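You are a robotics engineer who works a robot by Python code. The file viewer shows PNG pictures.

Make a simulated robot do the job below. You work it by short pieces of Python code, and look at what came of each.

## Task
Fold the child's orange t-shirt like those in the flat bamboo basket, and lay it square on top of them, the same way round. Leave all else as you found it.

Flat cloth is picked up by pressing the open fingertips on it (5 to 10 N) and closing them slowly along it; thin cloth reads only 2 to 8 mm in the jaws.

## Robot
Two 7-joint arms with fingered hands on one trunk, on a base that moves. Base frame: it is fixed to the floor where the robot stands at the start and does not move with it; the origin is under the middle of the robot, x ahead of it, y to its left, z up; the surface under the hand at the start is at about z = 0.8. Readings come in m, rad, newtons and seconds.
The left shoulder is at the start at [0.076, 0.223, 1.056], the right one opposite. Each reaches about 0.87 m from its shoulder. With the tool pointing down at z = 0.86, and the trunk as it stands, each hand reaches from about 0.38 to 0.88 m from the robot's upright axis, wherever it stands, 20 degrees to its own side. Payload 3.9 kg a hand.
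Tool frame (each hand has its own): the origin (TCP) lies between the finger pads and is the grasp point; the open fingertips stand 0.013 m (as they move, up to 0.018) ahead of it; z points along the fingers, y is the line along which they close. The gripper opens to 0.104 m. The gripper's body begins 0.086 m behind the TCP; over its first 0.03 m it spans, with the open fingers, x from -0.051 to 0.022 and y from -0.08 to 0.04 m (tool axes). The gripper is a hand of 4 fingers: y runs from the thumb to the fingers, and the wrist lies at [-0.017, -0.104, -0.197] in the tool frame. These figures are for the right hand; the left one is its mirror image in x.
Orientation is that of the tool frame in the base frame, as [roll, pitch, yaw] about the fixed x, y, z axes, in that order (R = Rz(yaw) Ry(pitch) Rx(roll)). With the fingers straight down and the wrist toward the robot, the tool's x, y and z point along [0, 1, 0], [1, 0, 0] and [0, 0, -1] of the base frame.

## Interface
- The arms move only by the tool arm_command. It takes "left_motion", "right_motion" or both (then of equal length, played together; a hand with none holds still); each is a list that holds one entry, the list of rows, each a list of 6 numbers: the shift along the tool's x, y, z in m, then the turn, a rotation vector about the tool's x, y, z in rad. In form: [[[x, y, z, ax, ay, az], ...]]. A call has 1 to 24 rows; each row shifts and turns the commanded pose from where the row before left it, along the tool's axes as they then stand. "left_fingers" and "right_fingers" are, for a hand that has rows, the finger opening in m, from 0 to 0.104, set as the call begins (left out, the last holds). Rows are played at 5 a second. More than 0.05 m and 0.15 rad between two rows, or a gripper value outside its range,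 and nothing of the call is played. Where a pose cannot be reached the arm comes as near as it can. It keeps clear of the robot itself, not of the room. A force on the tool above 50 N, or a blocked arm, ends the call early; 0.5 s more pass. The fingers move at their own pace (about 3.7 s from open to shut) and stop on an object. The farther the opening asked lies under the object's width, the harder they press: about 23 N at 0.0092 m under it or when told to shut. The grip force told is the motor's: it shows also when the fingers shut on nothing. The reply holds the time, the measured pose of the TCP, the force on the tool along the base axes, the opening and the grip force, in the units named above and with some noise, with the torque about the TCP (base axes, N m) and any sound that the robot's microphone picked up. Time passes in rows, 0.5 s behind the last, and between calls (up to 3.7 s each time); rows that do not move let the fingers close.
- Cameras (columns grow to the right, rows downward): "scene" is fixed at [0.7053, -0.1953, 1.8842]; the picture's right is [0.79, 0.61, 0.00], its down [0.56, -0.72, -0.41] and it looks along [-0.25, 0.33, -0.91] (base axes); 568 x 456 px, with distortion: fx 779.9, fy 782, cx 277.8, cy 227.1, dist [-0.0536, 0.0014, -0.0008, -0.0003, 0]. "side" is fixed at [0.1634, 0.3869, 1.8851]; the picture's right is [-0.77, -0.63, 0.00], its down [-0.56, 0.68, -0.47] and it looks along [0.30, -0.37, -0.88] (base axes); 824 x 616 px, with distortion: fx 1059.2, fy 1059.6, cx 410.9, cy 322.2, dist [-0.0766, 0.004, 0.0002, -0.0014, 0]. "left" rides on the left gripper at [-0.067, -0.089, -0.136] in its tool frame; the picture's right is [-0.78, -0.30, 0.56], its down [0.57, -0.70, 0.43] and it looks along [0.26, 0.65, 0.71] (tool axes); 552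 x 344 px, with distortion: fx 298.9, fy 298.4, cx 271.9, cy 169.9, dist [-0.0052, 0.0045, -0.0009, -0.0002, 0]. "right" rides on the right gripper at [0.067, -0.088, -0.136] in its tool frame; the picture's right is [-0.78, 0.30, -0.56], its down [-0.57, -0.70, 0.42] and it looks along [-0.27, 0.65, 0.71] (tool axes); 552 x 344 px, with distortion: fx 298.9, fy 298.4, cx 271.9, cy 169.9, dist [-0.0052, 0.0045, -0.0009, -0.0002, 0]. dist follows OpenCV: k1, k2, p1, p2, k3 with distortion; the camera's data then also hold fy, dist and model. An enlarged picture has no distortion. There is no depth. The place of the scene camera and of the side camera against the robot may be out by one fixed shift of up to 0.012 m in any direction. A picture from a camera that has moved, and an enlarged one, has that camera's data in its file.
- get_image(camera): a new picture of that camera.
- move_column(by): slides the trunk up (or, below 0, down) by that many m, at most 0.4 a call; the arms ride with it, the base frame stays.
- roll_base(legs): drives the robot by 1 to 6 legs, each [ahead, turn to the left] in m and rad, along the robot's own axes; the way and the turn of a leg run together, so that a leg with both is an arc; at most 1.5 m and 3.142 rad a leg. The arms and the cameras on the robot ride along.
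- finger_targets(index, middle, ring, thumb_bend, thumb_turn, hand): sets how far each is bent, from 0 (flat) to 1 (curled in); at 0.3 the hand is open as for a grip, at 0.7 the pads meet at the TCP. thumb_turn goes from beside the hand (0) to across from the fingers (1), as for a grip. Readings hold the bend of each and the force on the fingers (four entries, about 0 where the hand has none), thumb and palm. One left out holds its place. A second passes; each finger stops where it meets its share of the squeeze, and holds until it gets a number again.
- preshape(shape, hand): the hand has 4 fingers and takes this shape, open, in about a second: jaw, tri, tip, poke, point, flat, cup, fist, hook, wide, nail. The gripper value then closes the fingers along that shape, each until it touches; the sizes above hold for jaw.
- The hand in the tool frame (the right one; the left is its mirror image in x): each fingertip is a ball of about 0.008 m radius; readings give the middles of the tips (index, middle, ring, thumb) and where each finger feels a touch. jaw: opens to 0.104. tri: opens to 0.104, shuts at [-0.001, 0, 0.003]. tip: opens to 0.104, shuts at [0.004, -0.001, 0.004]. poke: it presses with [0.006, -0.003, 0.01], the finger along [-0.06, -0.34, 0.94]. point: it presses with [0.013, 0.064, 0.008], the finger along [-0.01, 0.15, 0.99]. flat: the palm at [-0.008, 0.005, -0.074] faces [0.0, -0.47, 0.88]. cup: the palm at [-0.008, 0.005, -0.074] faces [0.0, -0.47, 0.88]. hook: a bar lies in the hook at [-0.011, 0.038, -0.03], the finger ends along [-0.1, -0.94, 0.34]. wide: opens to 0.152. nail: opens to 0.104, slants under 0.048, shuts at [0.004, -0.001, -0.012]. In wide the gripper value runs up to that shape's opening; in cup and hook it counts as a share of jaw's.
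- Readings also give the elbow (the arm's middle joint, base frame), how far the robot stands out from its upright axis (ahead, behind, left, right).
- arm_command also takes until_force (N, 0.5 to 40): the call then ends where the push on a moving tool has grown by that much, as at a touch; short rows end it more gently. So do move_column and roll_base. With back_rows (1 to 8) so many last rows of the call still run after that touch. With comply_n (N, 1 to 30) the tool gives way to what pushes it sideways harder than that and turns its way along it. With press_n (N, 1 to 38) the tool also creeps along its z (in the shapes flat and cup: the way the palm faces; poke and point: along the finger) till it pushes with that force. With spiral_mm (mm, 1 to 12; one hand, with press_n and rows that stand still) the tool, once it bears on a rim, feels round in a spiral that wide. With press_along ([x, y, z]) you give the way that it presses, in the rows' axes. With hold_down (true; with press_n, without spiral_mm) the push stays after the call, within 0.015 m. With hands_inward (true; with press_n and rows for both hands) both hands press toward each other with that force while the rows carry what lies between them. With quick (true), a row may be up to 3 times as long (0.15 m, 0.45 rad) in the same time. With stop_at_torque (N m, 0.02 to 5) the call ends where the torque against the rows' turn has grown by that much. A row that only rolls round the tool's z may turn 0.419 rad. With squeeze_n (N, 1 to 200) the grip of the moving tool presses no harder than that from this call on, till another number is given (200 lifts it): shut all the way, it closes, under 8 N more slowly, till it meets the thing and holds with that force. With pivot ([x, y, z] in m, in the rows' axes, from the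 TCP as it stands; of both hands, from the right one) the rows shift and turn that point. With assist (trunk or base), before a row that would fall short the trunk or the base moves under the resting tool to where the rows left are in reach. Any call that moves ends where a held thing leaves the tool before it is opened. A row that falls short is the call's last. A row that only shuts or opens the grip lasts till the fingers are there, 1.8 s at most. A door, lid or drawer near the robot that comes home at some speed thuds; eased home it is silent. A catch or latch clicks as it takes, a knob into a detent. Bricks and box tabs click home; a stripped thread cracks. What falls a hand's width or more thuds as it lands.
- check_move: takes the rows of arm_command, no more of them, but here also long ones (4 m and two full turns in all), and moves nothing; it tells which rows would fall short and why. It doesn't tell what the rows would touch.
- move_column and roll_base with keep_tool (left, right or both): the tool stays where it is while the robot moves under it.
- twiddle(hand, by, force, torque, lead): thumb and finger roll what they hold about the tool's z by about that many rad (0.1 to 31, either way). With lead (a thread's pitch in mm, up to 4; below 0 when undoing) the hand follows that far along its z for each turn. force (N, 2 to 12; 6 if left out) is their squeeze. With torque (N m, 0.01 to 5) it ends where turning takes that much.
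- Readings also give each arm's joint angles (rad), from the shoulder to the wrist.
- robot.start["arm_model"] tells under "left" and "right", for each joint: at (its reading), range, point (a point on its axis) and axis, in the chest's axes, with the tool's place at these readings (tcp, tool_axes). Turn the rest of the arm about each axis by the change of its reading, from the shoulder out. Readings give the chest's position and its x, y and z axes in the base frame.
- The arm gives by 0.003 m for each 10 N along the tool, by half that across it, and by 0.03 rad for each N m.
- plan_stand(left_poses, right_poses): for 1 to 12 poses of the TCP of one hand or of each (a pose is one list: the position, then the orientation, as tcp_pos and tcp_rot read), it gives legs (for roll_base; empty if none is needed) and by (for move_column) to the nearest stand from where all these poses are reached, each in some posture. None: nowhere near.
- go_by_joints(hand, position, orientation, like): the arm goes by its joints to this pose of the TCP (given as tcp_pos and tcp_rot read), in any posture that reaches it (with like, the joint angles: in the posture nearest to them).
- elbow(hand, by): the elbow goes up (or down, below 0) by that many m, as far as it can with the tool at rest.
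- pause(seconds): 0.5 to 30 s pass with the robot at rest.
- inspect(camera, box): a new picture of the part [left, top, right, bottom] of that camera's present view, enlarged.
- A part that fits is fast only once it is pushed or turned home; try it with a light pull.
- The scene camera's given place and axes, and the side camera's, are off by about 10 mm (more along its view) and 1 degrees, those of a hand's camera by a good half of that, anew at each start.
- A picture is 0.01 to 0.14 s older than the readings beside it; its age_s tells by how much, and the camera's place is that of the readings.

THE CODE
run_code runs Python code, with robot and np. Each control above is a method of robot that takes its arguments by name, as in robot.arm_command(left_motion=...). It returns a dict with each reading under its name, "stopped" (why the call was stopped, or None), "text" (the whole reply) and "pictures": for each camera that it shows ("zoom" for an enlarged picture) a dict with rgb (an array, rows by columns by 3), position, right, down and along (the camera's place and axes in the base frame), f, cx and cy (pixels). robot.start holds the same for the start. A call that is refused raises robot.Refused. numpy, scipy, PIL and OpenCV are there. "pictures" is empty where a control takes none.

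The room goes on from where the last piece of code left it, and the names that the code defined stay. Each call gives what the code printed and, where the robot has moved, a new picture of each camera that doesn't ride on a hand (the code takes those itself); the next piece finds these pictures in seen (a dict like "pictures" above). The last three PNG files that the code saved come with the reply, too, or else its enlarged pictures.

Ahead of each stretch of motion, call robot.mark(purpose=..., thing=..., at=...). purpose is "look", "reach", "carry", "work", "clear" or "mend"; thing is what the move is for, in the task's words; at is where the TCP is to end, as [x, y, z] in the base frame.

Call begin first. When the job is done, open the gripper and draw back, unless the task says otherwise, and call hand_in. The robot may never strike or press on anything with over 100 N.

Request:
begin()

```text
The code runs in /workdir/runs/start0.
time: 0.0
left_tcp_pos: [0.5187, 0.343, 0.9475]
left_tcp_rot: [-3.131, -0.002, 1.572]
left_ft_force: [0.0, 0.0, 0.0]
left_wrist_torque: [0.0, 0.0, 0.0]
left_grip_width: 0.1037
left_grasp_force: 0.1
left_shape: jaw
left_bend: [0.3, 0.3, 0.3, 0.3, 0.98]
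left_finger forces: [0.0, 0.0, 0.0, 0.0, 0.1, 0.0]
left_fingertips: [[-0.0112, 0.0591, 0.0038], [0.0105, 0.0596, 0.003], [0.0355, 0.0603, 0.0002], [0.0001, -0.0599, 0.0016]]
left_joint angles: [0.283, 1.016, 0.141, 2.236, 0.963, -1.705, 0.557]
left_elbow: [0.164, 0.4661, 0.9229]
right_tcp_pos: [0.5946, -0.0798, 1.0053]
right_tcp_rot: [-3.14, 0.002, 1.562]
right_ft_force: [0.0, 0.0, 0.0]
right_wrist_torque: [0.0, 0.0, 0.0]
right_grip_width: 0.1037
right_grasp_force: 0.0
right_shape: jaw
right_bend: [0.3, 0.3, 0.3, 0.3, 0.98]
right_finger forces: [0.0, 0.1, 0.0, 0.1, 0.1, 0.0]
right_fingertips: [[0.0126, 0.0592, 0.0029], [-0.0111, 0.0599, 0.0045], [-0.0351, 0.0584, -0.0007], [-0.0001, -0.0597, 0.0013]]
right_joint angles: [1.478, 1.061, -1.089, 2.005, 1.168, -1.503, 1.271]
right_elbow: [0.3192, -0.3921, 1.12]
trunk travel left (down, up): [-0.508, 0.432]
robot x, y, heading: [-0.0027, -0.0014, -0.003]
stands out: [0.67, 0.24, 0.55, 0.46]
chest position: [0.0002, 0.0003, 1.0553]
chest axes: [[1.0, 0.0, -0.0002], [0.0, 1.0, -0.0001], [0.0002, 0.0001, 1.0]]
at 0 s; pictures: scene, side
```

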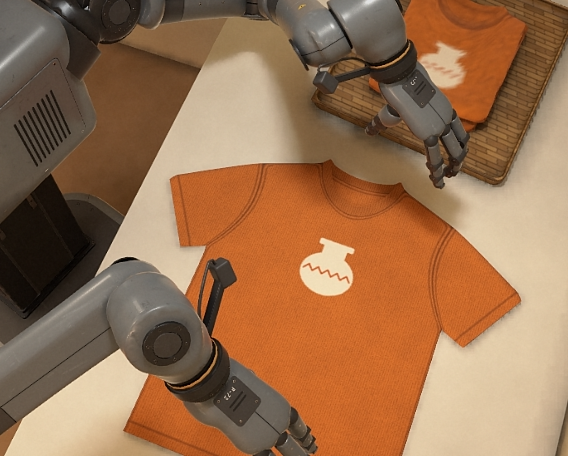

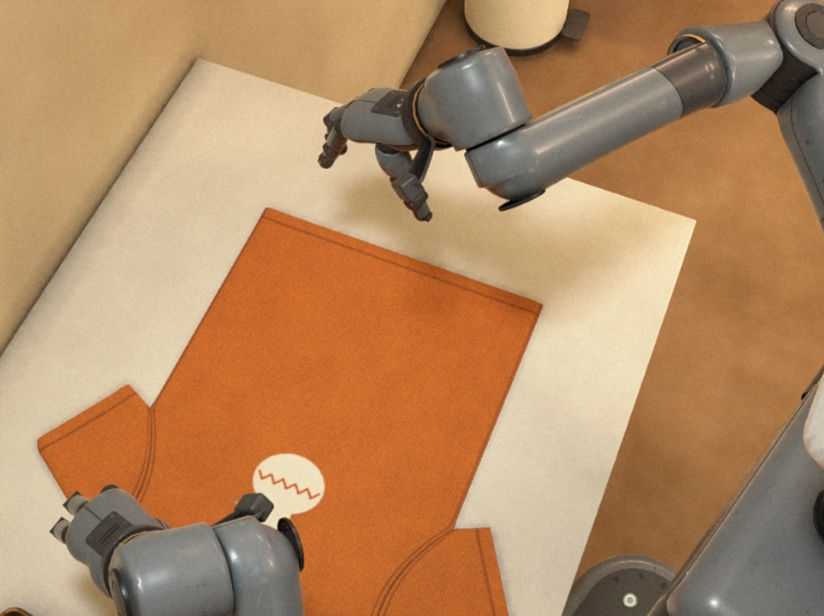

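```python
from PIL import Image
import cv2
print(robot.start.keys())
for k,v in robot.start['pictures'].items():
    print(k,{a:(b if a!='rgb' else b.shape) for a,b in v.items()})
r=robot.get_image(camera='left'); L0=r['pictures']['left']
r=robot.get_image(camera='right'); R0=r['pictures']['right']
print({a:(b if a!='rgb' else b.shape) for a,b in L0.items()})
Image.fromarray(L0['rgb']).resize((1104,688),Image.LANCZOS).save('l0.png')
Image.fromarray(R0['rgb']).resize((1104,688),Image.LANCZOS).save('r0.png')
z=robot.inspect(camera='scene',box=[300,0,568,200])
print(z['text'])
Image.fromarray(z['pictures']['zoom']['rgb']).save('z0.png')
print(robot.start['arm_model'])
```

```text
dict_keys(['stopped', 'text', 'time', 'left_tcp_pos', 'left_tcp_rot', 'left_ft_force', 'left_wrist_torque', 'left_grip_width', 'left_grasp_force', 'left_shape', 'left_bend', 'left_finger forces', 'left_fingertips', 'left_joint angles', 'left_elbow', 'right_tcp_pos', 'right_tcp_rot', 'right_ft_force', 'right_wrist_torque', 'right_grip_width', 'right_grasp_force', 'right_shape', 'right_bend', 'right_finger forces', 'right_fingertips', 'right_joint angles', 'right_elbow', 'trunk travel left (down, up)', 'robot x, y, heading', 'stands out', 'chest position', 'chest axes', 'pictures', 'arm_model'])
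scene {'position': array([ 0.7053, -0.1953,  1.8842]), 'right': array([0.7895, 0.6138, 0.    ]), 'down': array([ 0.5593, -0.7194, -0.4118]), 'along': array([-0.2528,  0.3251, -0.9113]), 'f': 779.9, 'cx': 277.8, 'cy': 227.1, 'fy': 782.0, 'dist': array([-0.0536,  0.0014, -0.0008, -0.0003,  0.    ]), 'model': 'radial', 'age_s': 0.103, 'rgb': (456, 568, 3)}
right {'position': array([ 0.5072, -0.0114,  1.142 ]), 'right': array([ 0.2915, -0.7771,  0.5578]), 'down': array([-0.7076, -0.5675, -0.421 ]), 'along': array([ 0.6436, -0.272 , -0.7154]), 'f': 298.9, 'cx': 271.9, 'cy': 169.9, 'fy': 298.4, 'dist': array([-0.0052,  0.0045, -0.0009, -0.0002,  0.    ]), 'model': 'radial', 'age_s': 0.096, 'rgb': (344, 552, 3)}
left {'position': array([0.4312, 0.2753, 1.0842]), 'right': array([-0.3011, -0.7757, -0.5546]), 'down': array([-0.707 ,  0.5719, -0.4159]), 'along': array([ 0.6398,  0.2669, -0.7206]), 'f': 298.9, 'cx': 271.9, 'cy': 169.9, 'fy': 298.4, 'dist': array([-0.0052,  0.0045, -0.0009, -0.0002,  0.    ]), 'model': 'radial', 'age_s': 0.105, 'rgb': (344, 552, 3)}
side {'position': array([0.1634, 0.3869, 1.8851]), 'right': array([-0.774 , -0.6332,  0.    ]), 'down': array([-0.5576,  0.6816, -0.4738]), 'along': array([ 0.3   , -0.3667, -0.8806]), 'f': 1059.2, 'cx': 410.9, 'cy': 322.2, 'fy': 1059.6, 'dist': array([-0.0766,  0.004 ,  0.0002, -0.0014,  0.    ]), 'model': 'radial', 'age_s': 0.102, 'rgb': (616, 824, 3)}
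{'position': array([0.4312, 0.2753, 1.0842]), 'right': array([-0.3011, -0.7757, -0.5546]), 'down': array([-0.707 ,  0.5719, -0.4159]), 'along': array([ 0.6398,  0.2669, -0.7206]), 'f': 298.9, 'cx': 271.9, 'cy': 169.9, 'fy': 298.4, 'dist': array([-0.0052,  0.0045, -0.0009, -0.0002,  0.    ]), 'model': 'radial', 'age_s': 0.105, 'rgb': (344, 552, 3)}
2.09 times; it has an f, cx and cy of its own
{'left': {'at': [0.28292, 1.01561, 0.14155, 2.23542, 0.96377, -1.70501, 0.55676], 'range': [[-1.15192, 2.96706], [-0.40143, 2.56563], [-2.56563, 2.56563], [0.03491, 2.51327], [-2.86234, 2.86234], [-2.00713, 2.00713], [-3.00197, 3.00197]], 'point': [[0.0698, 0.1535, 0.0001], [0.0756, 0.2227, 0.0009], [0.0938, 0.2957, -0.0423], [0.1641, 0.4657, -0.1319], [0.2512, 0.4282, -0.0704], [0.4159, 0.3591, 0.0897], [0.4486, 0.3592, 0.0454]], 'axis': [[0.0001, -0.9553, -0.2956], [0.9602, -0.0825, 0.2669], [-0.2108, -0.841, 0.4983], [0.3169, -0.541, -0.779], [-0.5979, 0.5236, -0.6069], [-0.4239, -0.8492, -0.315], [-0.5942, -0.0018, 0.8043]], 'slides': [False, False, False, False, False, False, False], 'tcp': [0.5185, 0.3427, -0.1079], 'tool_axes': [[-0.0014, 1.0, 0.0012], [1.0, 0.0014, -0.0096], [-0.0096, 0.0012, -1.0]]}, 'right': {'at': [1.47899, 1.06029, -1.08856, 2.00608, 1.16832, -1.50238, 1.27043], 'range': [[-1.15192, 2.96706], [-0.40143, 2.56563], [-2.56563, 2.56563], [0.03491, 2.51327], [-2.86234, 2.86234], [-2.00713, 2.00713], [-3.00197, 3.00197]], 'point': [[0.0698, -0.1536, 0.0001], [0.0903, -0.2176, 0.0179], [0.1529, -0.2764, 0.0301], [0.3183, -0.3918, 0.0644], [0.3771, -0.2972, 0.0838], [0.4902, -0.0955, 0.1471], [0.5232, -0.0958, 0.1031]], 'axis': [[-0.0001, -0.9554, 0.2954], [-0.0915, -0.2942, -0.9514], [0.7215, -0.678, 0.1403], [-0.2372, -0.0517, 0.9701], [0.2856, 0.9508, 0.1205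], [0.7614, -0.3014, 0.5739], [0.6001, -0.007, -0.7999]], 'slides': [False, False, False, False, False, False, False], 'tcp': [0.5943, -0.08, -0.0497], 'tool_axes': [[0.0088, 1.0, -0.0021], [1.0, -0.0088, -0.0021], [-0.0021, -0.0021, -1.0]]}}
at 0 s; pictures: l0.png, r0.png, z0.png
```

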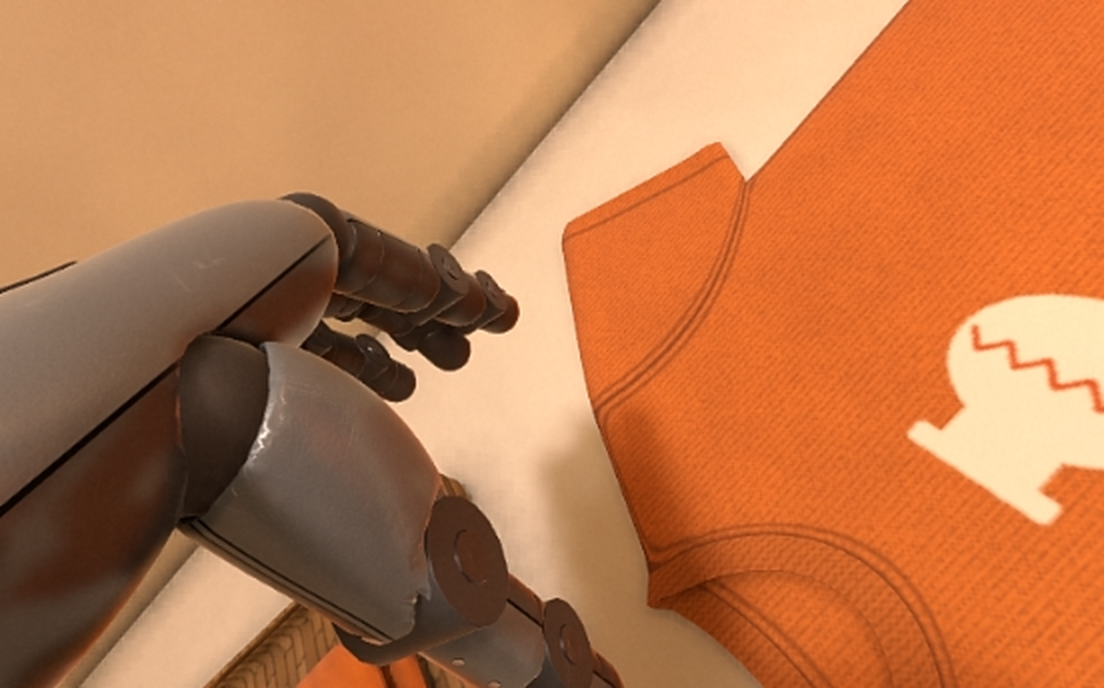

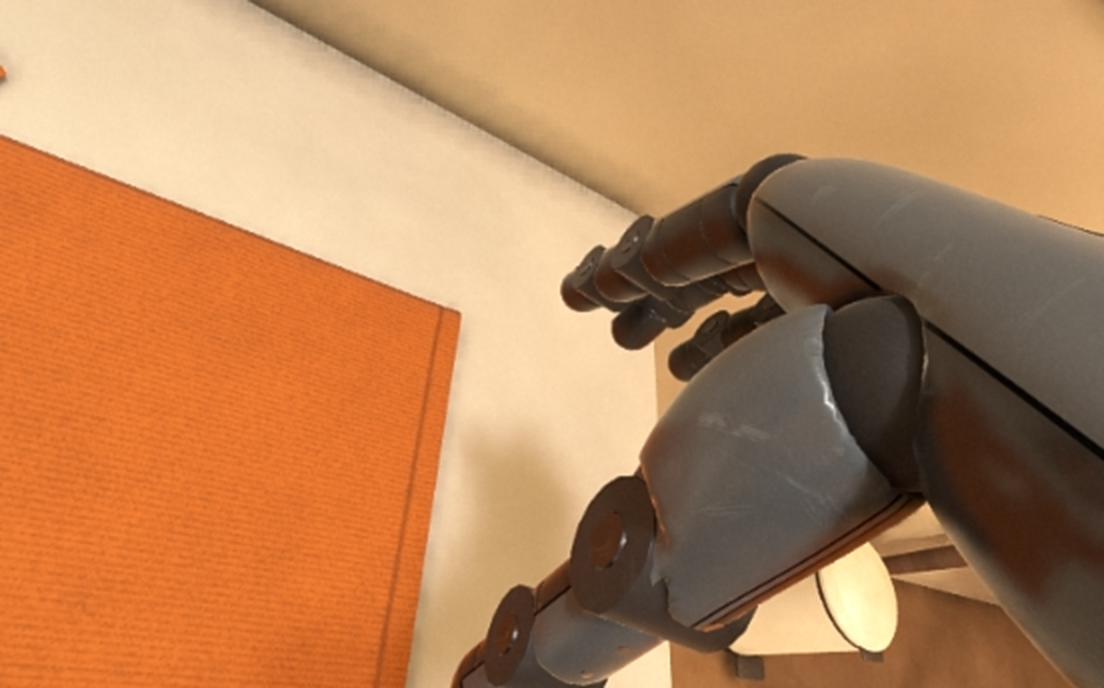

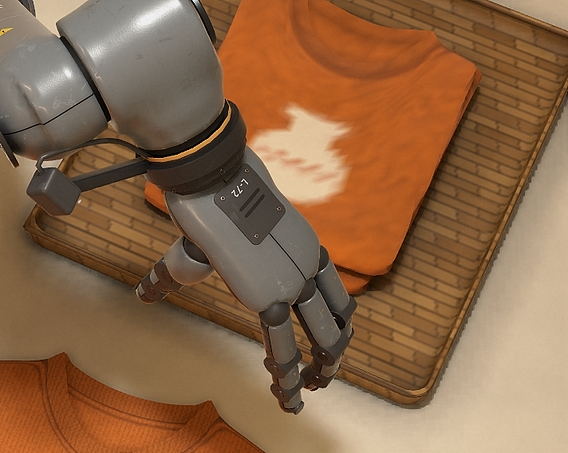

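```python
from scipy.spatial.transform import Rotation as Rot
def proj(c,P):
    P=np.asarray(P,float); d=P-c['position']
    x=d@c['right']; y=d@c['down']; z=d@c['along']
    x=x/z;y=y/z
    if 'dist' in c and c['dist'] is not None:
        k1,k2,p1,p2,k3=c['dist']; r2=x*x+y*y
        k=1+k1*r2+k2*r2**2+k3*r2**3
        x,y=x*k+2*p1*x*y+p2*(r2+2*x*x), y*k+p1*(r2+2*y*y)+2*p2*x*y
    u=c['f']*x+c['cx']; v=c.get('fy',c['f'])*y+c['cy']
    u=np.where(z>0.01,u,-1e4)
    return np.stack([u,v],-1)
def ray(c,uv):
    K=np.array([[c['f'],0,c['cx']],[0,c.get('fy',c['f']),c['cy']],[0,0,1]])
    d=np.array(c['dist'],float) if 'dist' in c and c['dist'] is not None else np.zeros(5)
    p=cv2.undistortPoints(np.array([[uv]],float),K,d)[0,0]
    v=p[0]*c['right']+p[1]*c['down']+c['along']
    return v/np.linalg.norm(v)
def hit(c,uv,z=0.8):
    v=ray(c,uv); return c['position']+v*(z-c['position'][2])/v[2]
def tri(obs):
    A=np.zeros((3,3));b=np.zeros(3)
    for c,uv in obs:
        v=ray(c,uv);M=np.eye(3)-np.outer(v,v);A+=M;b+=M@c['position']
    p=np.linalg.solve(A,b)
    return p,[float(np.linalg.norm(np.cross(p-c['position'],ray(c,uv)))) for c,uv in obs]
def ortho(c,z=0.8,xr=(0.2,0.95),yr=(-0.35,0.75),res=0.001,grid=0.05):
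    # up = +x, left = +y
    xs=np.arange(xr[1],xr[0],-res); ys=np.arange(yr[1],yr[0],-res)
    X,Y=np.meshgrid(xs,ys,indexing='ij')
    uv=proj(c,np.stack([X,Y,np.full_like(X,z)],-1)).astype(np.float32)
    im=cv2.remap(np.ascontiguousarray(c['rgb']),uv[...,0],uv[...,1],cv2.INTER_CUBIC)
    if grid:
        ov=im.copy()
        for x in np.arange(np.ceil(xr[0]/grid)*grid,xr[1],grid):
            r=int(round((xr[1]-x)/res)); cv2.line(ov,(0,r),(im.shape[1],r),(0,255,255),1)
        for y in np.arange(np.ceil(yr[0]/grid)*grid,yr[1],grid):
            q=int(round((yr[1]-y)/res)); cv2.line(ov,(q,0),(q,im.shape[0]),(0,255,255),1)
        im=cv2.addWeighted(ov,0.3,im,0.7,0)
        for x in np.arange(np.ceil(xr[0]/grid)*grid,xr[1],grid):
            r=int(round((xr[1]-x)/res)); cv2.putText(im,'%.2f'%x,(2,r-2),0,0.4,(0,0,255),1)
        for y in np.arange(np.ceil(yr[0]/grid)*grid,yr[1],grid):
            q=int(round((yr[1]-y)/res)); cv2.putText(im,'%.2f'%y,(q+2,12),0,0.4,(0,0,255),1)
    return im
def save(im,n): Image.fromarray(im).save(n)
S0=robot.start['pictures']['scene']; D0=robot.start['pictures']['side']
save(ortho(S0),'o1.png'); save(ortho(D0),'o2.png')
z=robot.inspect(camera='scene',box=[360,0,540,145]); Zb=z['pictures']['zoom']
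save(cv2.resize(Zb['rgb'],None,fx=2,fy=2,interpolation=cv2.INTER_CUBIC),'z1.png')
```

```text
at 0 s; pictures: o1.png, o2.png, z1.png
```

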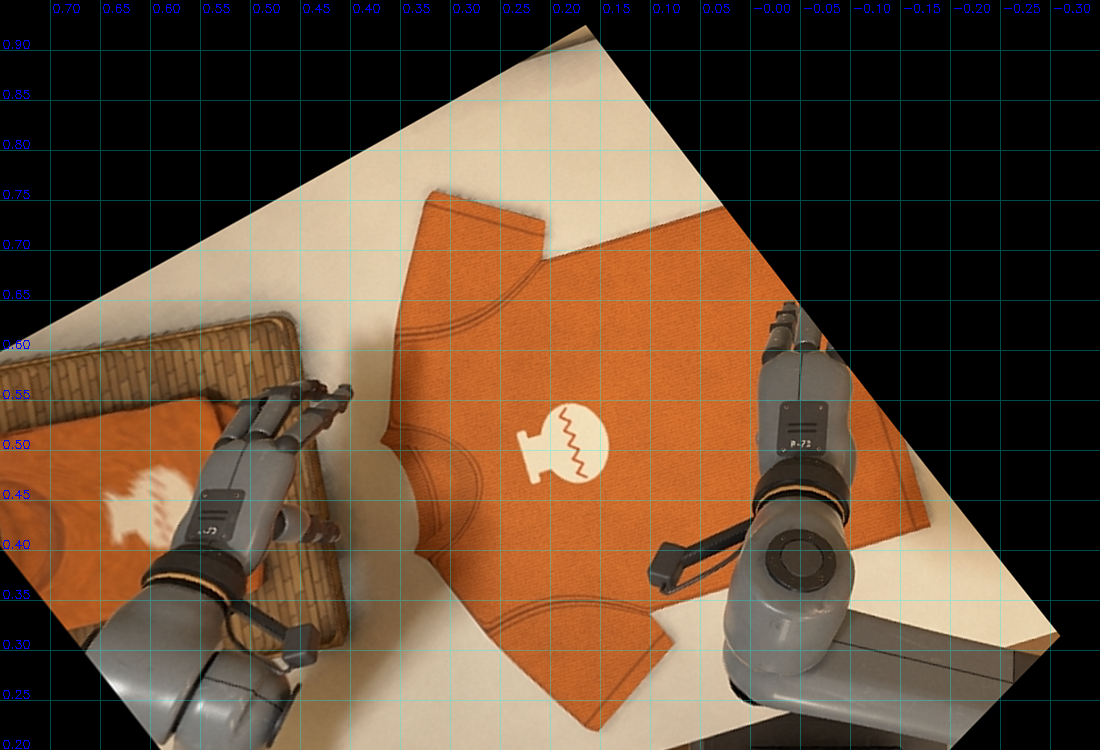

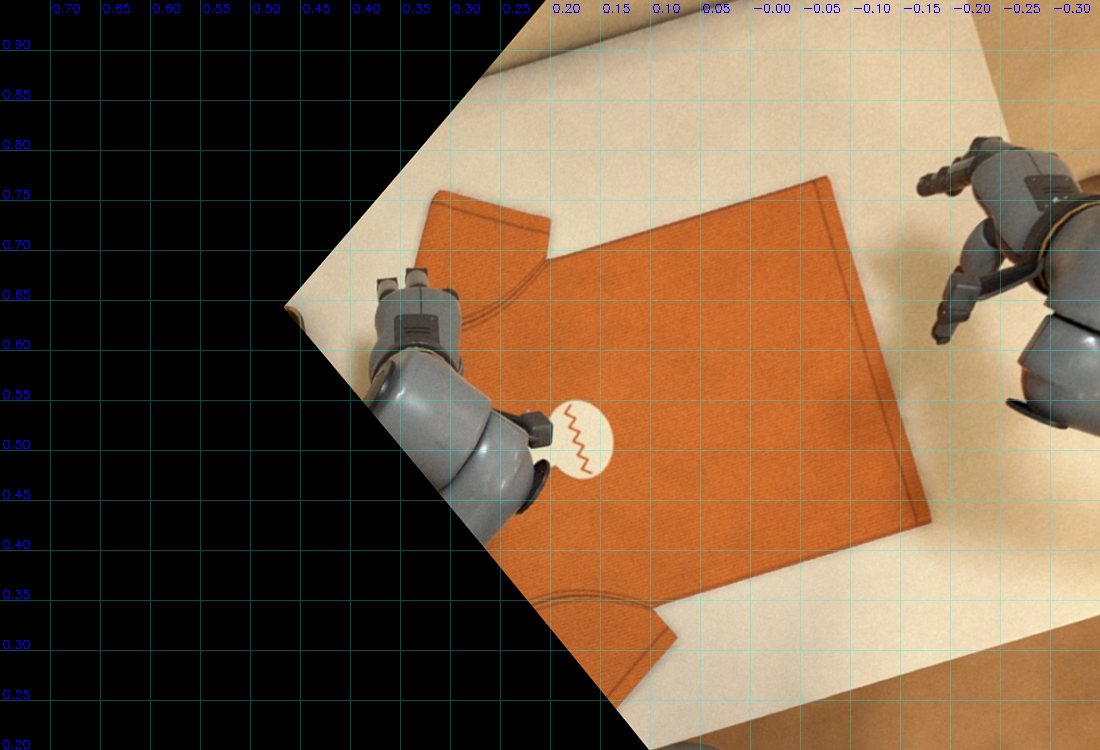

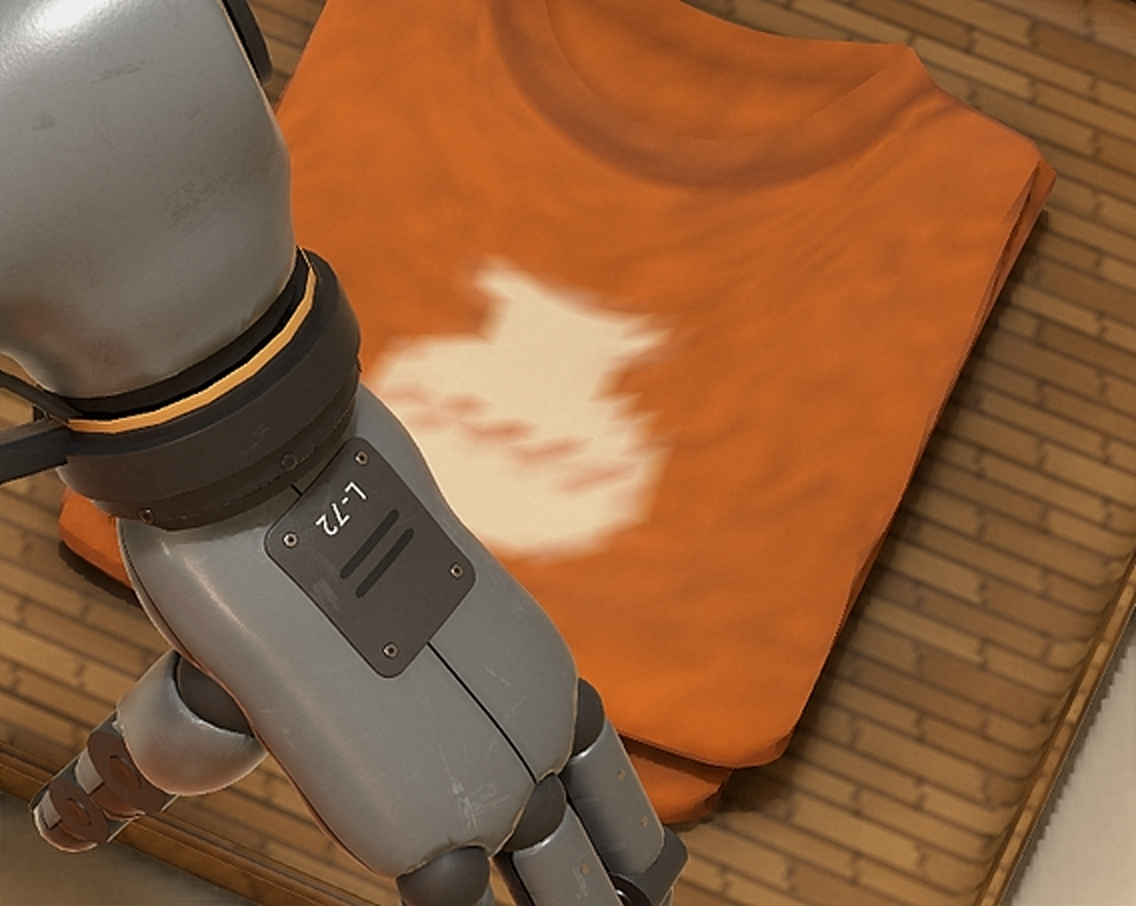

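```python
a=ortho(L0,xr=(0.35,0.95),yr=(-0.3,0.7)); b=ortho(R0,xr=(0.35,0.95),yr=(-0.3,0.7))
save(np.vstack([a,b]),'o3.png')
z=robot.inspect(camera='scene',box=[330,0,568,190]); Zc=z['pictures']['zoom']
print({k:v for k,v in Zc.items() if k!='rgb'})
save(ortho(Zc,z=0.83,xr=(0.25,0.68),yr=(0.35,0.85),res=0.0005),'o4.png')
z=robot.inspect(camera='scene',box=[440,70,540,150]); 
save(cv2.resize(z['pictures']['zoom']['rgb'],None,fx=2,fy=2,interpolation=cv2.INTER_CUBIC),'z2.png')
```

```text
{'position': array([ 0.7053, -0.1953,  1.8842]), 'right': array([0.7895, 0.6138, 0.    ]), 'down': array([ 0.5593, -0.7194, -0.4118]), 'along': array([-0.2528,  0.3251, -0.9113]), 'f': 1834.0, 'cx': -122.9, 'cy': 539.3, 'age_s': 0.103}
at 0 s; pictures: o3.png, o4.png, z2.png
```

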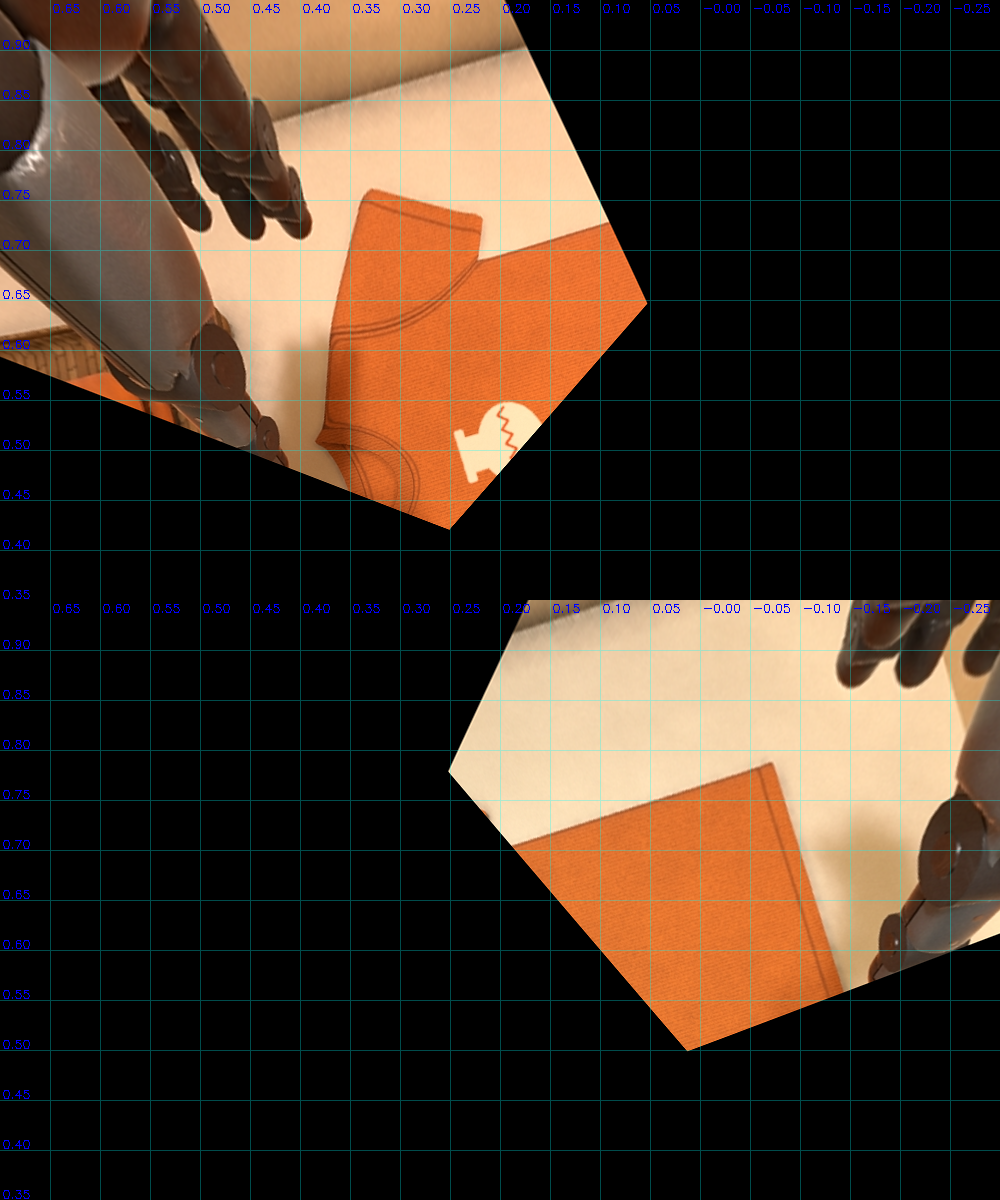

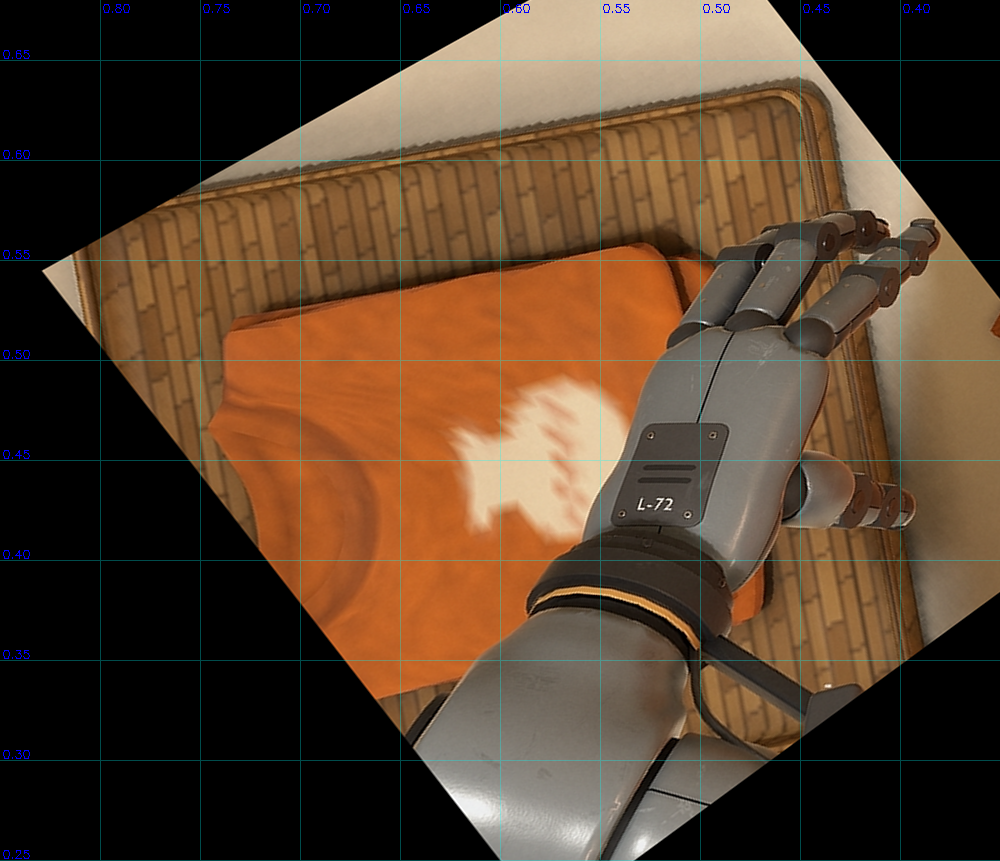

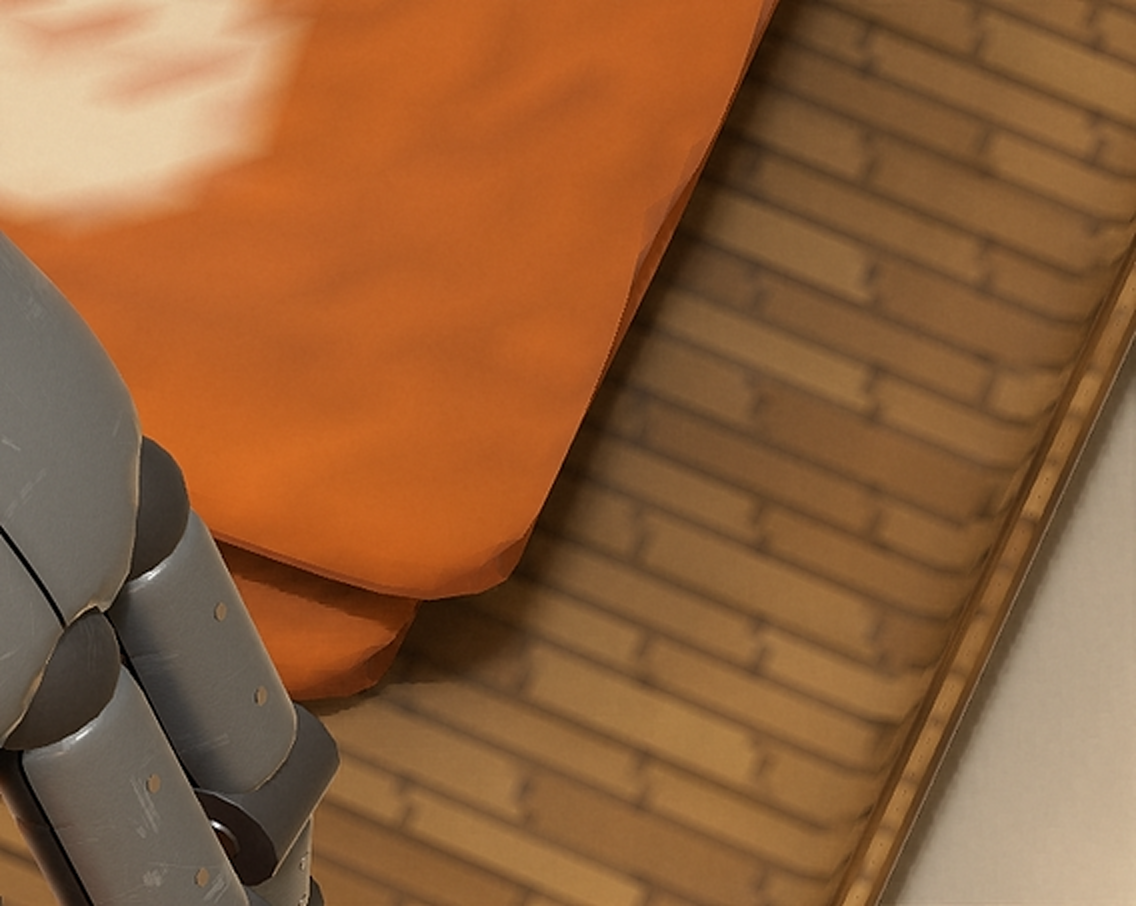

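```python
from scipy.optimize import least_squares
AM=robot.start['arm_model']
def fk(h,q):
    m=AM[h]; Rm=np.eye(3); t=np.zeros(3); pts=[]
    for i in range(7):
        a=np.array(m['axis'][i]);a=a/np.linalg.norm(a); p=np.array(m['point'][i])
        pts.append(Rm@p+t)
        Ri=Rot.from_rotvec(a*(q[i]-m['at'][i])).as_matrix()
        t=Rm@(p-Ri@p)+t; Rm=Rm@Ri
    return Rm@np.array(m['tcp'])+t, Rm@np.array(m['tool_axes']).T, np.array(pts)
def Rz(a): return Rot.from_euler('z',a).as_matrix()
def ori(yaw_deg,tilt_deg=0,side_deg=0):
    # yaw: heading of the tool's y; tilt>0: tips lean toward +y (ahead)
    R0_=np.array([[0,1,0],[1,0,0],[0,0,-1.]]).T
    return Rz(np.radians(yaw_deg))@Rot.from_euler('y',-np.radians(tilt_deg)).as_matrix()@Rot.from_euler('x',np.radians(side_deg)).as_matrix()@R0_
def ik(h,p,Rm,q0,base=(0,0,0),cz=1.0553):
    Rb=Rz(base[2]); pc=Rb.T@(np.array(p)-np.array([base[0],base[1],cz])); Rc=Rb.T@Rm
    lo,hi=np.array(AM[h]['range']).T
    def f(q):
        a,b,_=fk(h,q)
        return np.r_[(a-pc)*10,Rot.from_matrix(b@Rc.T).as_rotvec()*3,0.01*(q-q0),0.02*((q-(lo+hi)/2)/((hi-lo)/2))**5]
    s=least_squares(f,np.clip(q0,lo+.03,hi-.03),bounds=(lo+.02,hi-.02))
    a,b,pts=fk(h,s.x)
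    return s.x,np.linalg.norm(a-pc),np.linalg.norm(Rot.from_matrix(b@Rc.T).as_rotvec()),min((s.x-lo).min(),(hi-s.x).min()),pts@Rb.T+np.array([base[0],base[1],cz])
TH=np.radians(16.7); U=np.array([np.cos(TH),np.sin(TH),0]); V=np.array([-np.sin(TH),np.cos(TH),0]); Z=np.array([0,0,1.])
def W(u,v,z): return U*u+V*v+Z*z
def uv(p): return np.array([p@U,p@V,p[2]])
np.set_printoptions(precision=4,suppress=True,linewidth=150)
print(ori(0),Rot.from_euler('xyz',robot.start['left_tcp_rot']).as_matrix())
for h,v in (('left',0.16),('right',-0.26)):
    q=np.array(AM[h]['at'])
    for u,z,t in ((0.645,0.81,0),(0.45,1.0,0),(0.645,0.825,-35),(0.445,0.81,0),(0.63,1.0,0),(0.445,0.825,35)):
        q,e,er,mg,pts=ik(h,W(u,v,z),ori(16.7,t),q)
        print(h,u,z,t,q.round(2),round(e,4),round(er,3),round(mg,2),'elbow',pts[3].round(2),'wrist',pts[5].round(2))
```

```text
[[ 0.  1.  0.]
 [ 1.  0.  0.]
 [ 0.  0. -1.]] [[-0.0012  0.9999 -0.0106]
 [ 1.      0.0012  0.002 ]
 [ 0.002  -0.0106 -0.9999]]
left 0.645 0.81 0 [ 0.24  0.95 -0.25  2.06  0.54 -1.45  0.88] 0.0 0.0 0.46 elbow [0.16 0.45 0.9 ] wrist [0.47 0.32 1.01]
left 0.45 1.0 0 [-1.11  1.78  1.55  2.49  1.56 -1.43  1.22] 0.0317 0.078 0.02 elbow [0.05 0.5  1.15] wrist [0.32 0.28 1.22]
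left 0.645 0.825 -35 [-1.13  2.55  0.86  1.55  2.12 -1.02  0.7 ] 0.0222 0.052 0.02 elbow [0.24 0.4  1.19] wrist [0.56 0.37 1.06]
left 0.445 0.81 0 [-1.13  1.97  0.63  2.49  0.62 -0.93  1.7 ] 0.0533 0.052 0.02 elbow [0.1  0.49 1.15] wrist [0.33 0.28 0.99]
left 0.63 1.0 0 [-0.61  2.13  0.77  2.06  1.48 -1.07  1.13] 0.0 0.0 0.43 elbow [0.13 0.46 1.2 ] wrist [0.45 0.32 1.2 ]
left 0.445 0.825 35 [-0.85  0.47 -0.31  2.49 -1.02 -0.66  1.28] 0.0262 0.058 0.02 elbow [-0.14  0.32  0.87] wrist [0.19 0.24 0.89]
right 0.645 0.81 0 [ 1.25  0.81 -1.3   1.58  0.95 -0.97  0.91] 0.0 0.0 0.94 elbow [ 0.34 -0.35  1.03] wrist [ 0.6  -0.11  1.01]
right 0.45 1.0 0 [ 1.29  1.41 -0.89  2.37  1.35 -1.32  1.03] 0.0 0.0 0.14 elbow [ 0.24 -0.46  1.12] wrist [ 0.41 -0.17  1.2 ]
right 0.645 0.825 -35 [ 1.57  0.17 -1.3   0.37  1.57 -1.48  0.2 ] 0.0042 0.01 0.34 elbow [ 0.37 -0.15  1.06] wrist [ 0.72 -0.07  1.05]
right 0.445 0.81 0 [ 0.4   0.86 -0.62  2.34  0.54 -1.45  0.79] 0.0 0.0 0.18 elbow [ 0.2  -0.42  0.88] wrist [ 0.41 -0.17  1.01]
right 0.63 1.0 0 [ 1.24  0.68 -0.7   1.59  0.96 -1.52  0.65] 0.0 0.0 0.49 elbow [ 0.36 -0.33  1.03] wrist [ 0.58 -0.11  1.2 ]
right 0.445 0.825 35 [-0.1   0.78 -0.58  2.39 -0.29 -0.78  0.9 ] 0.0 0.0 0.12 elbow [ 0.07 -0.42  0.84] wrist [ 0.32 -0.19  0.93]
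at 0 s; pictures: none, as the robot has not moved
```

```python
import itertools,time
t0=time.time()
seq=((0.645,0.81,0),(0.46,1.0,-5),(0.56,0.9,-15),(0.635,0.825,-25),(0.445,0.81,0),(0.62,1.0,5),(0.52,0.9,15),(0.455,0.825,25))
for phi,b,dz in itertools.product((0,16.7),(0,0.05,0.1),(0,0.1,0.2,0.3)):
    base=(-b*np.cos(np.radians(phi)),-b*np.sin(np.radians(phi)),np.radians(phi))
    out=[]
    for h,v in (('left',0.16),('right',-0.26)):
        q=np.array(AM[h]['at']); E=[];M=[];EZ=[]
        for u,z,t in seq:
            q,e,er,mg,pts=ik(h,W(u,v,z),ori(16.7,t),q,base,1.0553+dz)
            E.append(e);M.append(mg);EZ.append(pts[3][2])
        out.append('%s err %.3f@%d marg %.2f@%d elbowz %.2f'%(h,max(E),np.argmax(E),min(M),np.argmin(M),min(EZ)))
    print(phi,b,dz,' | '.join(out))
print(time.time()-t0)
```

```text
0 0 0 left err 0.053@4 marg 0.02@4 elbowz 0.90 | right err 0.000@4 marg 0.10@7 elbowz 0.92
0 0 0.1 left err 0.045@1 marg 0.02@1 elbowz 0.89 | right err 0.000@1 marg 0.18@1 elbowz 0.98
0 0 0.2 left err 0.000@1 marg 0.02@1 elbowz 0.97 | right err 0.000@3 marg 0.23@1 elbowz 1.00
0 0 0.3 left err 0.000@1 marg 0.12@1 elbowz 1.08 | right err 0.160@6 marg 0.02@4 elbowz 1.13
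0 0.05 0 left err 0.015@7 marg 0.02@4 elbowz 0.77 | right err 0.004@3 marg 0.25@7 elbowz 0.92
0 0.05 0.1 left err 0.006@1 marg 0.02@1 elbowz 0.95 | right err 0.219@7 marg 0.02@4 elbowz 1.05
0 0.05 0.2 left err 0.000@1 marg 0.06@1 elbowz 1.02 | right err 0.177@7 marg 0.02@4 elbowz 1.08
0 0.05 0.3 left err 0.000@1 marg 0.24@1 elbowz 1.08 | right err 0.124@6 marg 0.02@4 elbowz 1.15
0 0.1 0 left err 0.000@4 marg 0.06@7 elbowz 0.86 | right err 0.199@7 marg 0.02@4 elbowz 1.03
0 0.1 0.1 left err 0.000@1 marg 0.13@1 elbowz 0.96 | right err 0.188@7 marg 0.02@4 elbowz 1.06
0 0.1 0.2 left err 0.000@1 marg 0.20@1 elbowz 1.01 | right err 0.150@7 marg 0.02@4 elbowz 1.11
0 0.1 0.3 left err 0.009@3 marg 0.33@3 elbowz 1.11 | right err 0.093@3 marg 0.02@4 elbowz 1.17
16.7 0 0 left err 0.001@7 marg 0.02@4 elbowz 0.79 | right err 0.000@7 marg 0.02@7 elbowz 0.79
16.7 0 0.1 left err 0.000@1 marg 0.02@1 elbowz 0.94 | right err 0.000@1 marg 0.02@1 elbowz 0.95
16.7 0 0.2 left err 0.000@1 marg 0.11@1 elbowz 1.01 | right err 0.000@1 marg 0.02@1 elbowz 1.03
16.7 0 0.3 left err 0.000@3 marg 0.29@1 elbowz 1.08 | right err 0.000@3 marg 0.18@1 elbowz 1.12
16.7 0.05 0 left err 0.000@4 marg 0.09@7 elbowz 0.87 | right err 0.000@4 marg 0.07@4 elbowz 1.05
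16.7 0.05 0.1 left err 0.000@1 marg 0.16@1 elbowz 0.96 | right err 0.000@1 marg 0.13@1 elbowz 1.04
16.7 0.05 0.2 left err 0.000@3 marg 0.25@1 elbowz 1.01 | right err 0.000@1 marg 0.17@1 elbowz 1.02
16.7 0.05 0.3 left err 0.018@3 marg 0.33@3 elbowz 1.11 | right err 0.167@6 marg 0.02@4 elbowz 1.12
16.7 0.1 0 left err 0.000@3 marg 0.21@7 elbowz 0.92 | right err 0.000@3 marg 0.22@7 elbowz 1.04
16.7 0.1 0.1 left err 0.002@3 marg 0.34@3 elbowz 0.99 | right err 0.003@3 marg 0.31@1 elbowz 0.99
16.7 0.1 0.2 left err 0.020@3 marg 0.33@3 elbowz 1.06 | right err 0.183@7 marg 0.02@4 elbowz 1.07
16.7 0.1 0.3 left err 0.050@3 marg 0.27@0 elbowz 1.12 | right err 0.134@6 marg 0.02@4 elbowz 1.14
18.055235385894775
at 0 s; pictures: none, as the robot has not moved
```

```python
t0=time.time()
TS=np.radians(10.5); A_=np.array([np.cos(TS),np.sin(TS),0]); B_=np.array([-np.sin(TS),np.cos(TS),0])
def WS(a,b,z): return A_*a+B_*b+Z*z
# pick-up postures
qs={}
for b,dz in ((0,0.28),(0.07,0.1),(0.07,0.2)):
    base=(-b*U[0],-b*U[1],TH)
    for h,u,yaw in (('left',0.478,16.7-90),('right',0.605,16.7+90)):
        q=np.array(AM[h]['at'])
        for f_ in (0,.33,.66,1):
            q,e,er,mg,pts=ik(h,W(u,(1-f_)*(0.16 if h=='left' else -0.26)-0.045*f_,0.86),ori(16.7+(yaw-16.7)*f_),q,base,1.0553+dz)
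        for z in (0.81,0.95,1.1):
            q,e,er,mg,pts=ik(h,W(u,-0.045,z),ori(yaw),q,base,1.0553+dz)
            print(b,dz,h,z,q.round(2),round(e,4),round(mg,2),'elbow',uv(pts[3]).round(2))
        qs[h]=q
for u2,v2,phi,dz in itertools.product((0.0,),(0.2,0.3,0.4),(0,15,30,45),(0.15,0.28)):
    P=W(u2,v2,0); base=(P[0],P[1],TH+np.radians(phi)); out=[]
    for h,a,yaw,sg in (('left',0.483,10.5-90,-1),('right',0.613,10.5+90,1)):
        q=qs[h];E=[];M=[]
        for b,z,t in ((0.55,1.1,0),(0.68,1.09,0),(0.56,0.96,12),(0.44,0.865,25)):
            q,e,er,mg,pts=ik(h,WS(a,b,z),ori(yaw,sg*t),q,base,1.0553+dz);E.append(e+er*.1);M.append(mg)
        out.append('%s err %.3f@%d marg %.2f@%d'%(h,max(E),np.argmax(E),min(M),np.argmin(M)))
    print(u2,v2,phi,dz,' | '.join(out))
print(time.time()-t0)
for zz in (0.15,0.3): print([hit(D0,p,zz).round(2) for p in ((572,600),(600,563),(640,556),(675,575),(630,600))])
```

```text
0 0.28 left 0.81 [ 0.59  0.4  -1.07  1.42  1.16 -0.87 -0.77] 0.0 0.8 elbow [0.26 0.29 1.12]
0 0.28 left 0.95 [ 0.67  0.57 -0.97  1.8   1.17 -1.08 -0.5 ] 0.0 0.71 elbow [0.27 0.33 1.15]
0 0.28 left 1.1 [ 0.88  0.67 -0.83  2.    1.37 -1.27 -0.3 ] 0.0 0.52 elbow [0.31 0.35 1.21]
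0 0.28 right 0.81 [ 0.94  0.27 -1.05  0.66  1.74 -0.96 -1.39] 0.0 0.62 elbow [ 0.33 -0.23  1.18]
0 0.28 right 0.95 [ 0.96  0.62 -1.03  1.3   1.65 -1.05 -0.95] 0.0 0.96 elbow [ 0.33 -0.33  1.22]
0 0.28 right 1.1 [ 1.11  0.78 -0.92  1.52  1.74 -1.22 -0.75] 0.0 0.79 elbow [ 0.34 -0.36  1.28]
0.07 0.1 left 0.81 [ 0.81  0.47 -0.85  1.57  1.29 -1.19 -0.63] 0.0 0.82 elbow [0.24 0.3  0.99]
0.07 0.1 left 0.95 [ 1.02  0.58 -0.78  1.71  1.46 -1.33 -0.45] 0.0 0.68 elbow [0.27 0.32 1.06]
0.07 0.1 left 1.1 [ 1.33  0.67 -0.73  1.65  1.73 -1.44 -0.35] 0.0 0.56 elbow [0.29 0.31 1.15]
0.07 0.1 right 0.81 [ 1.17  0.41 -0.97  0.8   1.75 -1.2  -1.17] 0.0 0.77 elbow [ 0.29 -0.26  1.08]
0.07 0.1 right 0.95 [ 1.3   0.58 -0.92  1.04  1.8  -1.34 -0.94] 0.0 0.67 elbow [ 0.3  -0.29  1.13]
0.07 0.1 right 1.1 [ 1.57  0.61 -0.9   0.92  1.92 -1.52 -0.87] 0.0 0.49 elbow [ 0.3  -0.27  1.21]
0.07 0.2 left 0.81 [ 0.73  0.35 -0.89  1.34  1.23 -1.07 -0.81] 0.0 0.75 elbow [0.22 0.27 1.06]
0.07 0.2 left 0.95 [ 0.85  0.49 -0.82  1.63  1.31 -1.25 -0.57] 0.0 0.76 elbow [0.25 0.31 1.11]
0.07 0.2 left 1.1 [ 1.11  0.61 -0.74  1.72  1.54 -1.38 -0.4 ] 0.0 0.63 elbow [0.28 0.32 1.19]
0.07 0.2 right 0.81 [ 1.14  0.15 -0.79  0.36  1.59 -1.13 -1.46] 0.0116 0.33 elbow [ 0.28 -0.19  1.15]
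0.07 0.2 right 0.95 [ 1.13  0.43 -0.8   0.92  1.6  -1.3  -1.07] 0.0 0.71 elbow [ 0.29 -0.27  1.17]
0.07 0.2 right 1.1 [ 1.33  0.57 -0.8   1.05  1.74 -1.44 -0.89] 0.0 0.56 elbow [ 0.3  -0.29  1.24]
0.0 0.2 0 0.15 left err 0.000@1 marg 0.22@1 | right err 0.126@1 marg 0.12@1
0.0 0.2 0 0.28 left err 0.000@1 marg 0.36@1 | right err 0.132@1 marg 0.06@1
0.0 0.2 15 0.15 left err 0.000@1 marg 0.18@1 | right err 0.076@1 marg 0.02@2
0.0 0.2 15 0.28 left err 0.000@1 marg 0.31@1 | right err 0.079@1 marg 0.30@1
0.0 0.2 30 0.15 left err 0.031@1 marg 0.08@1 | right err 0.083@3 marg 0.02@3
0.0 0.2 30 0.28 left err 0.031@1 marg 0.25@1 | right err 0.031@3 marg 0.02@2
0.0 0.2 45 0.15 left err 0.080@1 marg 0.02@3 | right err 0.000@1 marg 0.77@0
0.0 0.2 45 0.28 left err 0.079@1 marg 0.02@3 | right err 0.000@1 marg 0.89@1
0.0 0.3 0 0.15 left err 0.000@1 marg 0.35@1 | right err 0.074@1 marg 0.22@1
0.0 0.3 0 0.28 left err 0.000@1 marg 0.48@1 | right err 0.077@1 marg 0.16@1
0.0 0.3 15 0.15 left err 0.000@1 marg 0.32@1 | right err 0.059@3 marg 0.02@2
0.0 0.3 15 0.28 left err 0.000@1 marg 0.44@1 | right err 0.025@1 marg 0.02@2
0.0 0.3 30 0.15 left err 0.001@1 marg 0.14@1 | right err 0.000@1 marg 0.73@0
0.0 0.3 30 0.28 left err 0.005@3 marg 0.02@3 | right err 0.000@1 marg 0.90@0
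0.0 0.3 45 0.15 left err 0.050@1 marg 0.02@3 | right err 0.000@0 marg 0.72@2
0.0 0.3 45 0.28 left err 0.057@3 marg 0.02@3 | right err 0.000@0 marg 0.74@0
0.0 0.4 0 0.15 left err 0.000@1 marg 0.45@1 | right err 0.030@1 marg 0.02@2
0.0 0.4 0 0.28 left err 0.000@3 marg 0.58@1 | right err 0.032@1 marg 0.28@1
0.0 0.4 15 0.15 left err 0.000@0 marg 0.42@1 | right err 0.000@1 marg 0.68@0
0.0 0.4 15 0.28 left err 0.000@3 marg 0.31@3 | right err 0.000@1 marg 0.76@1
0.0 0.4 30 0.15 left err 0.000@3 marg 0.02@3 | right err 0.000@0 marg 0.74@0
0.0 0.4 30 0.28 left err 0.034@3 marg 0.02@3 | right err 0.000@0 marg 0.82@0
0.0 0.4 45 0.15 left err 0.059@3 marg 0.02@3 | right err 0.000@0 marg 0.52@0
0.0 0.4 45 0.28 left err 0.092@3 marg 0.02@3 | right err 0.000@0 marg 0.65@0
9.409741163253784
[array([ 0.22, -0.1 ,  0.15]), array([ 0.22, -0.18,  0.15]), array([ 0.18, -0.23,  0.15]), array([ 0.11, -0.24,  0.15]), array([ 0.15, -0.16,  0.15])]
[array([ 0.22, -0.06,  0.3 ]), array([ 0.22, -0.13,  0.3 ]), array([ 0.17, -0.18,  0.3 ]), array([ 0.12, -0.19,  0.3 ]), array([ 0.15, -0.12,  0.3 ])]
at 0 s; pictures: none, as the robot has not moved
```

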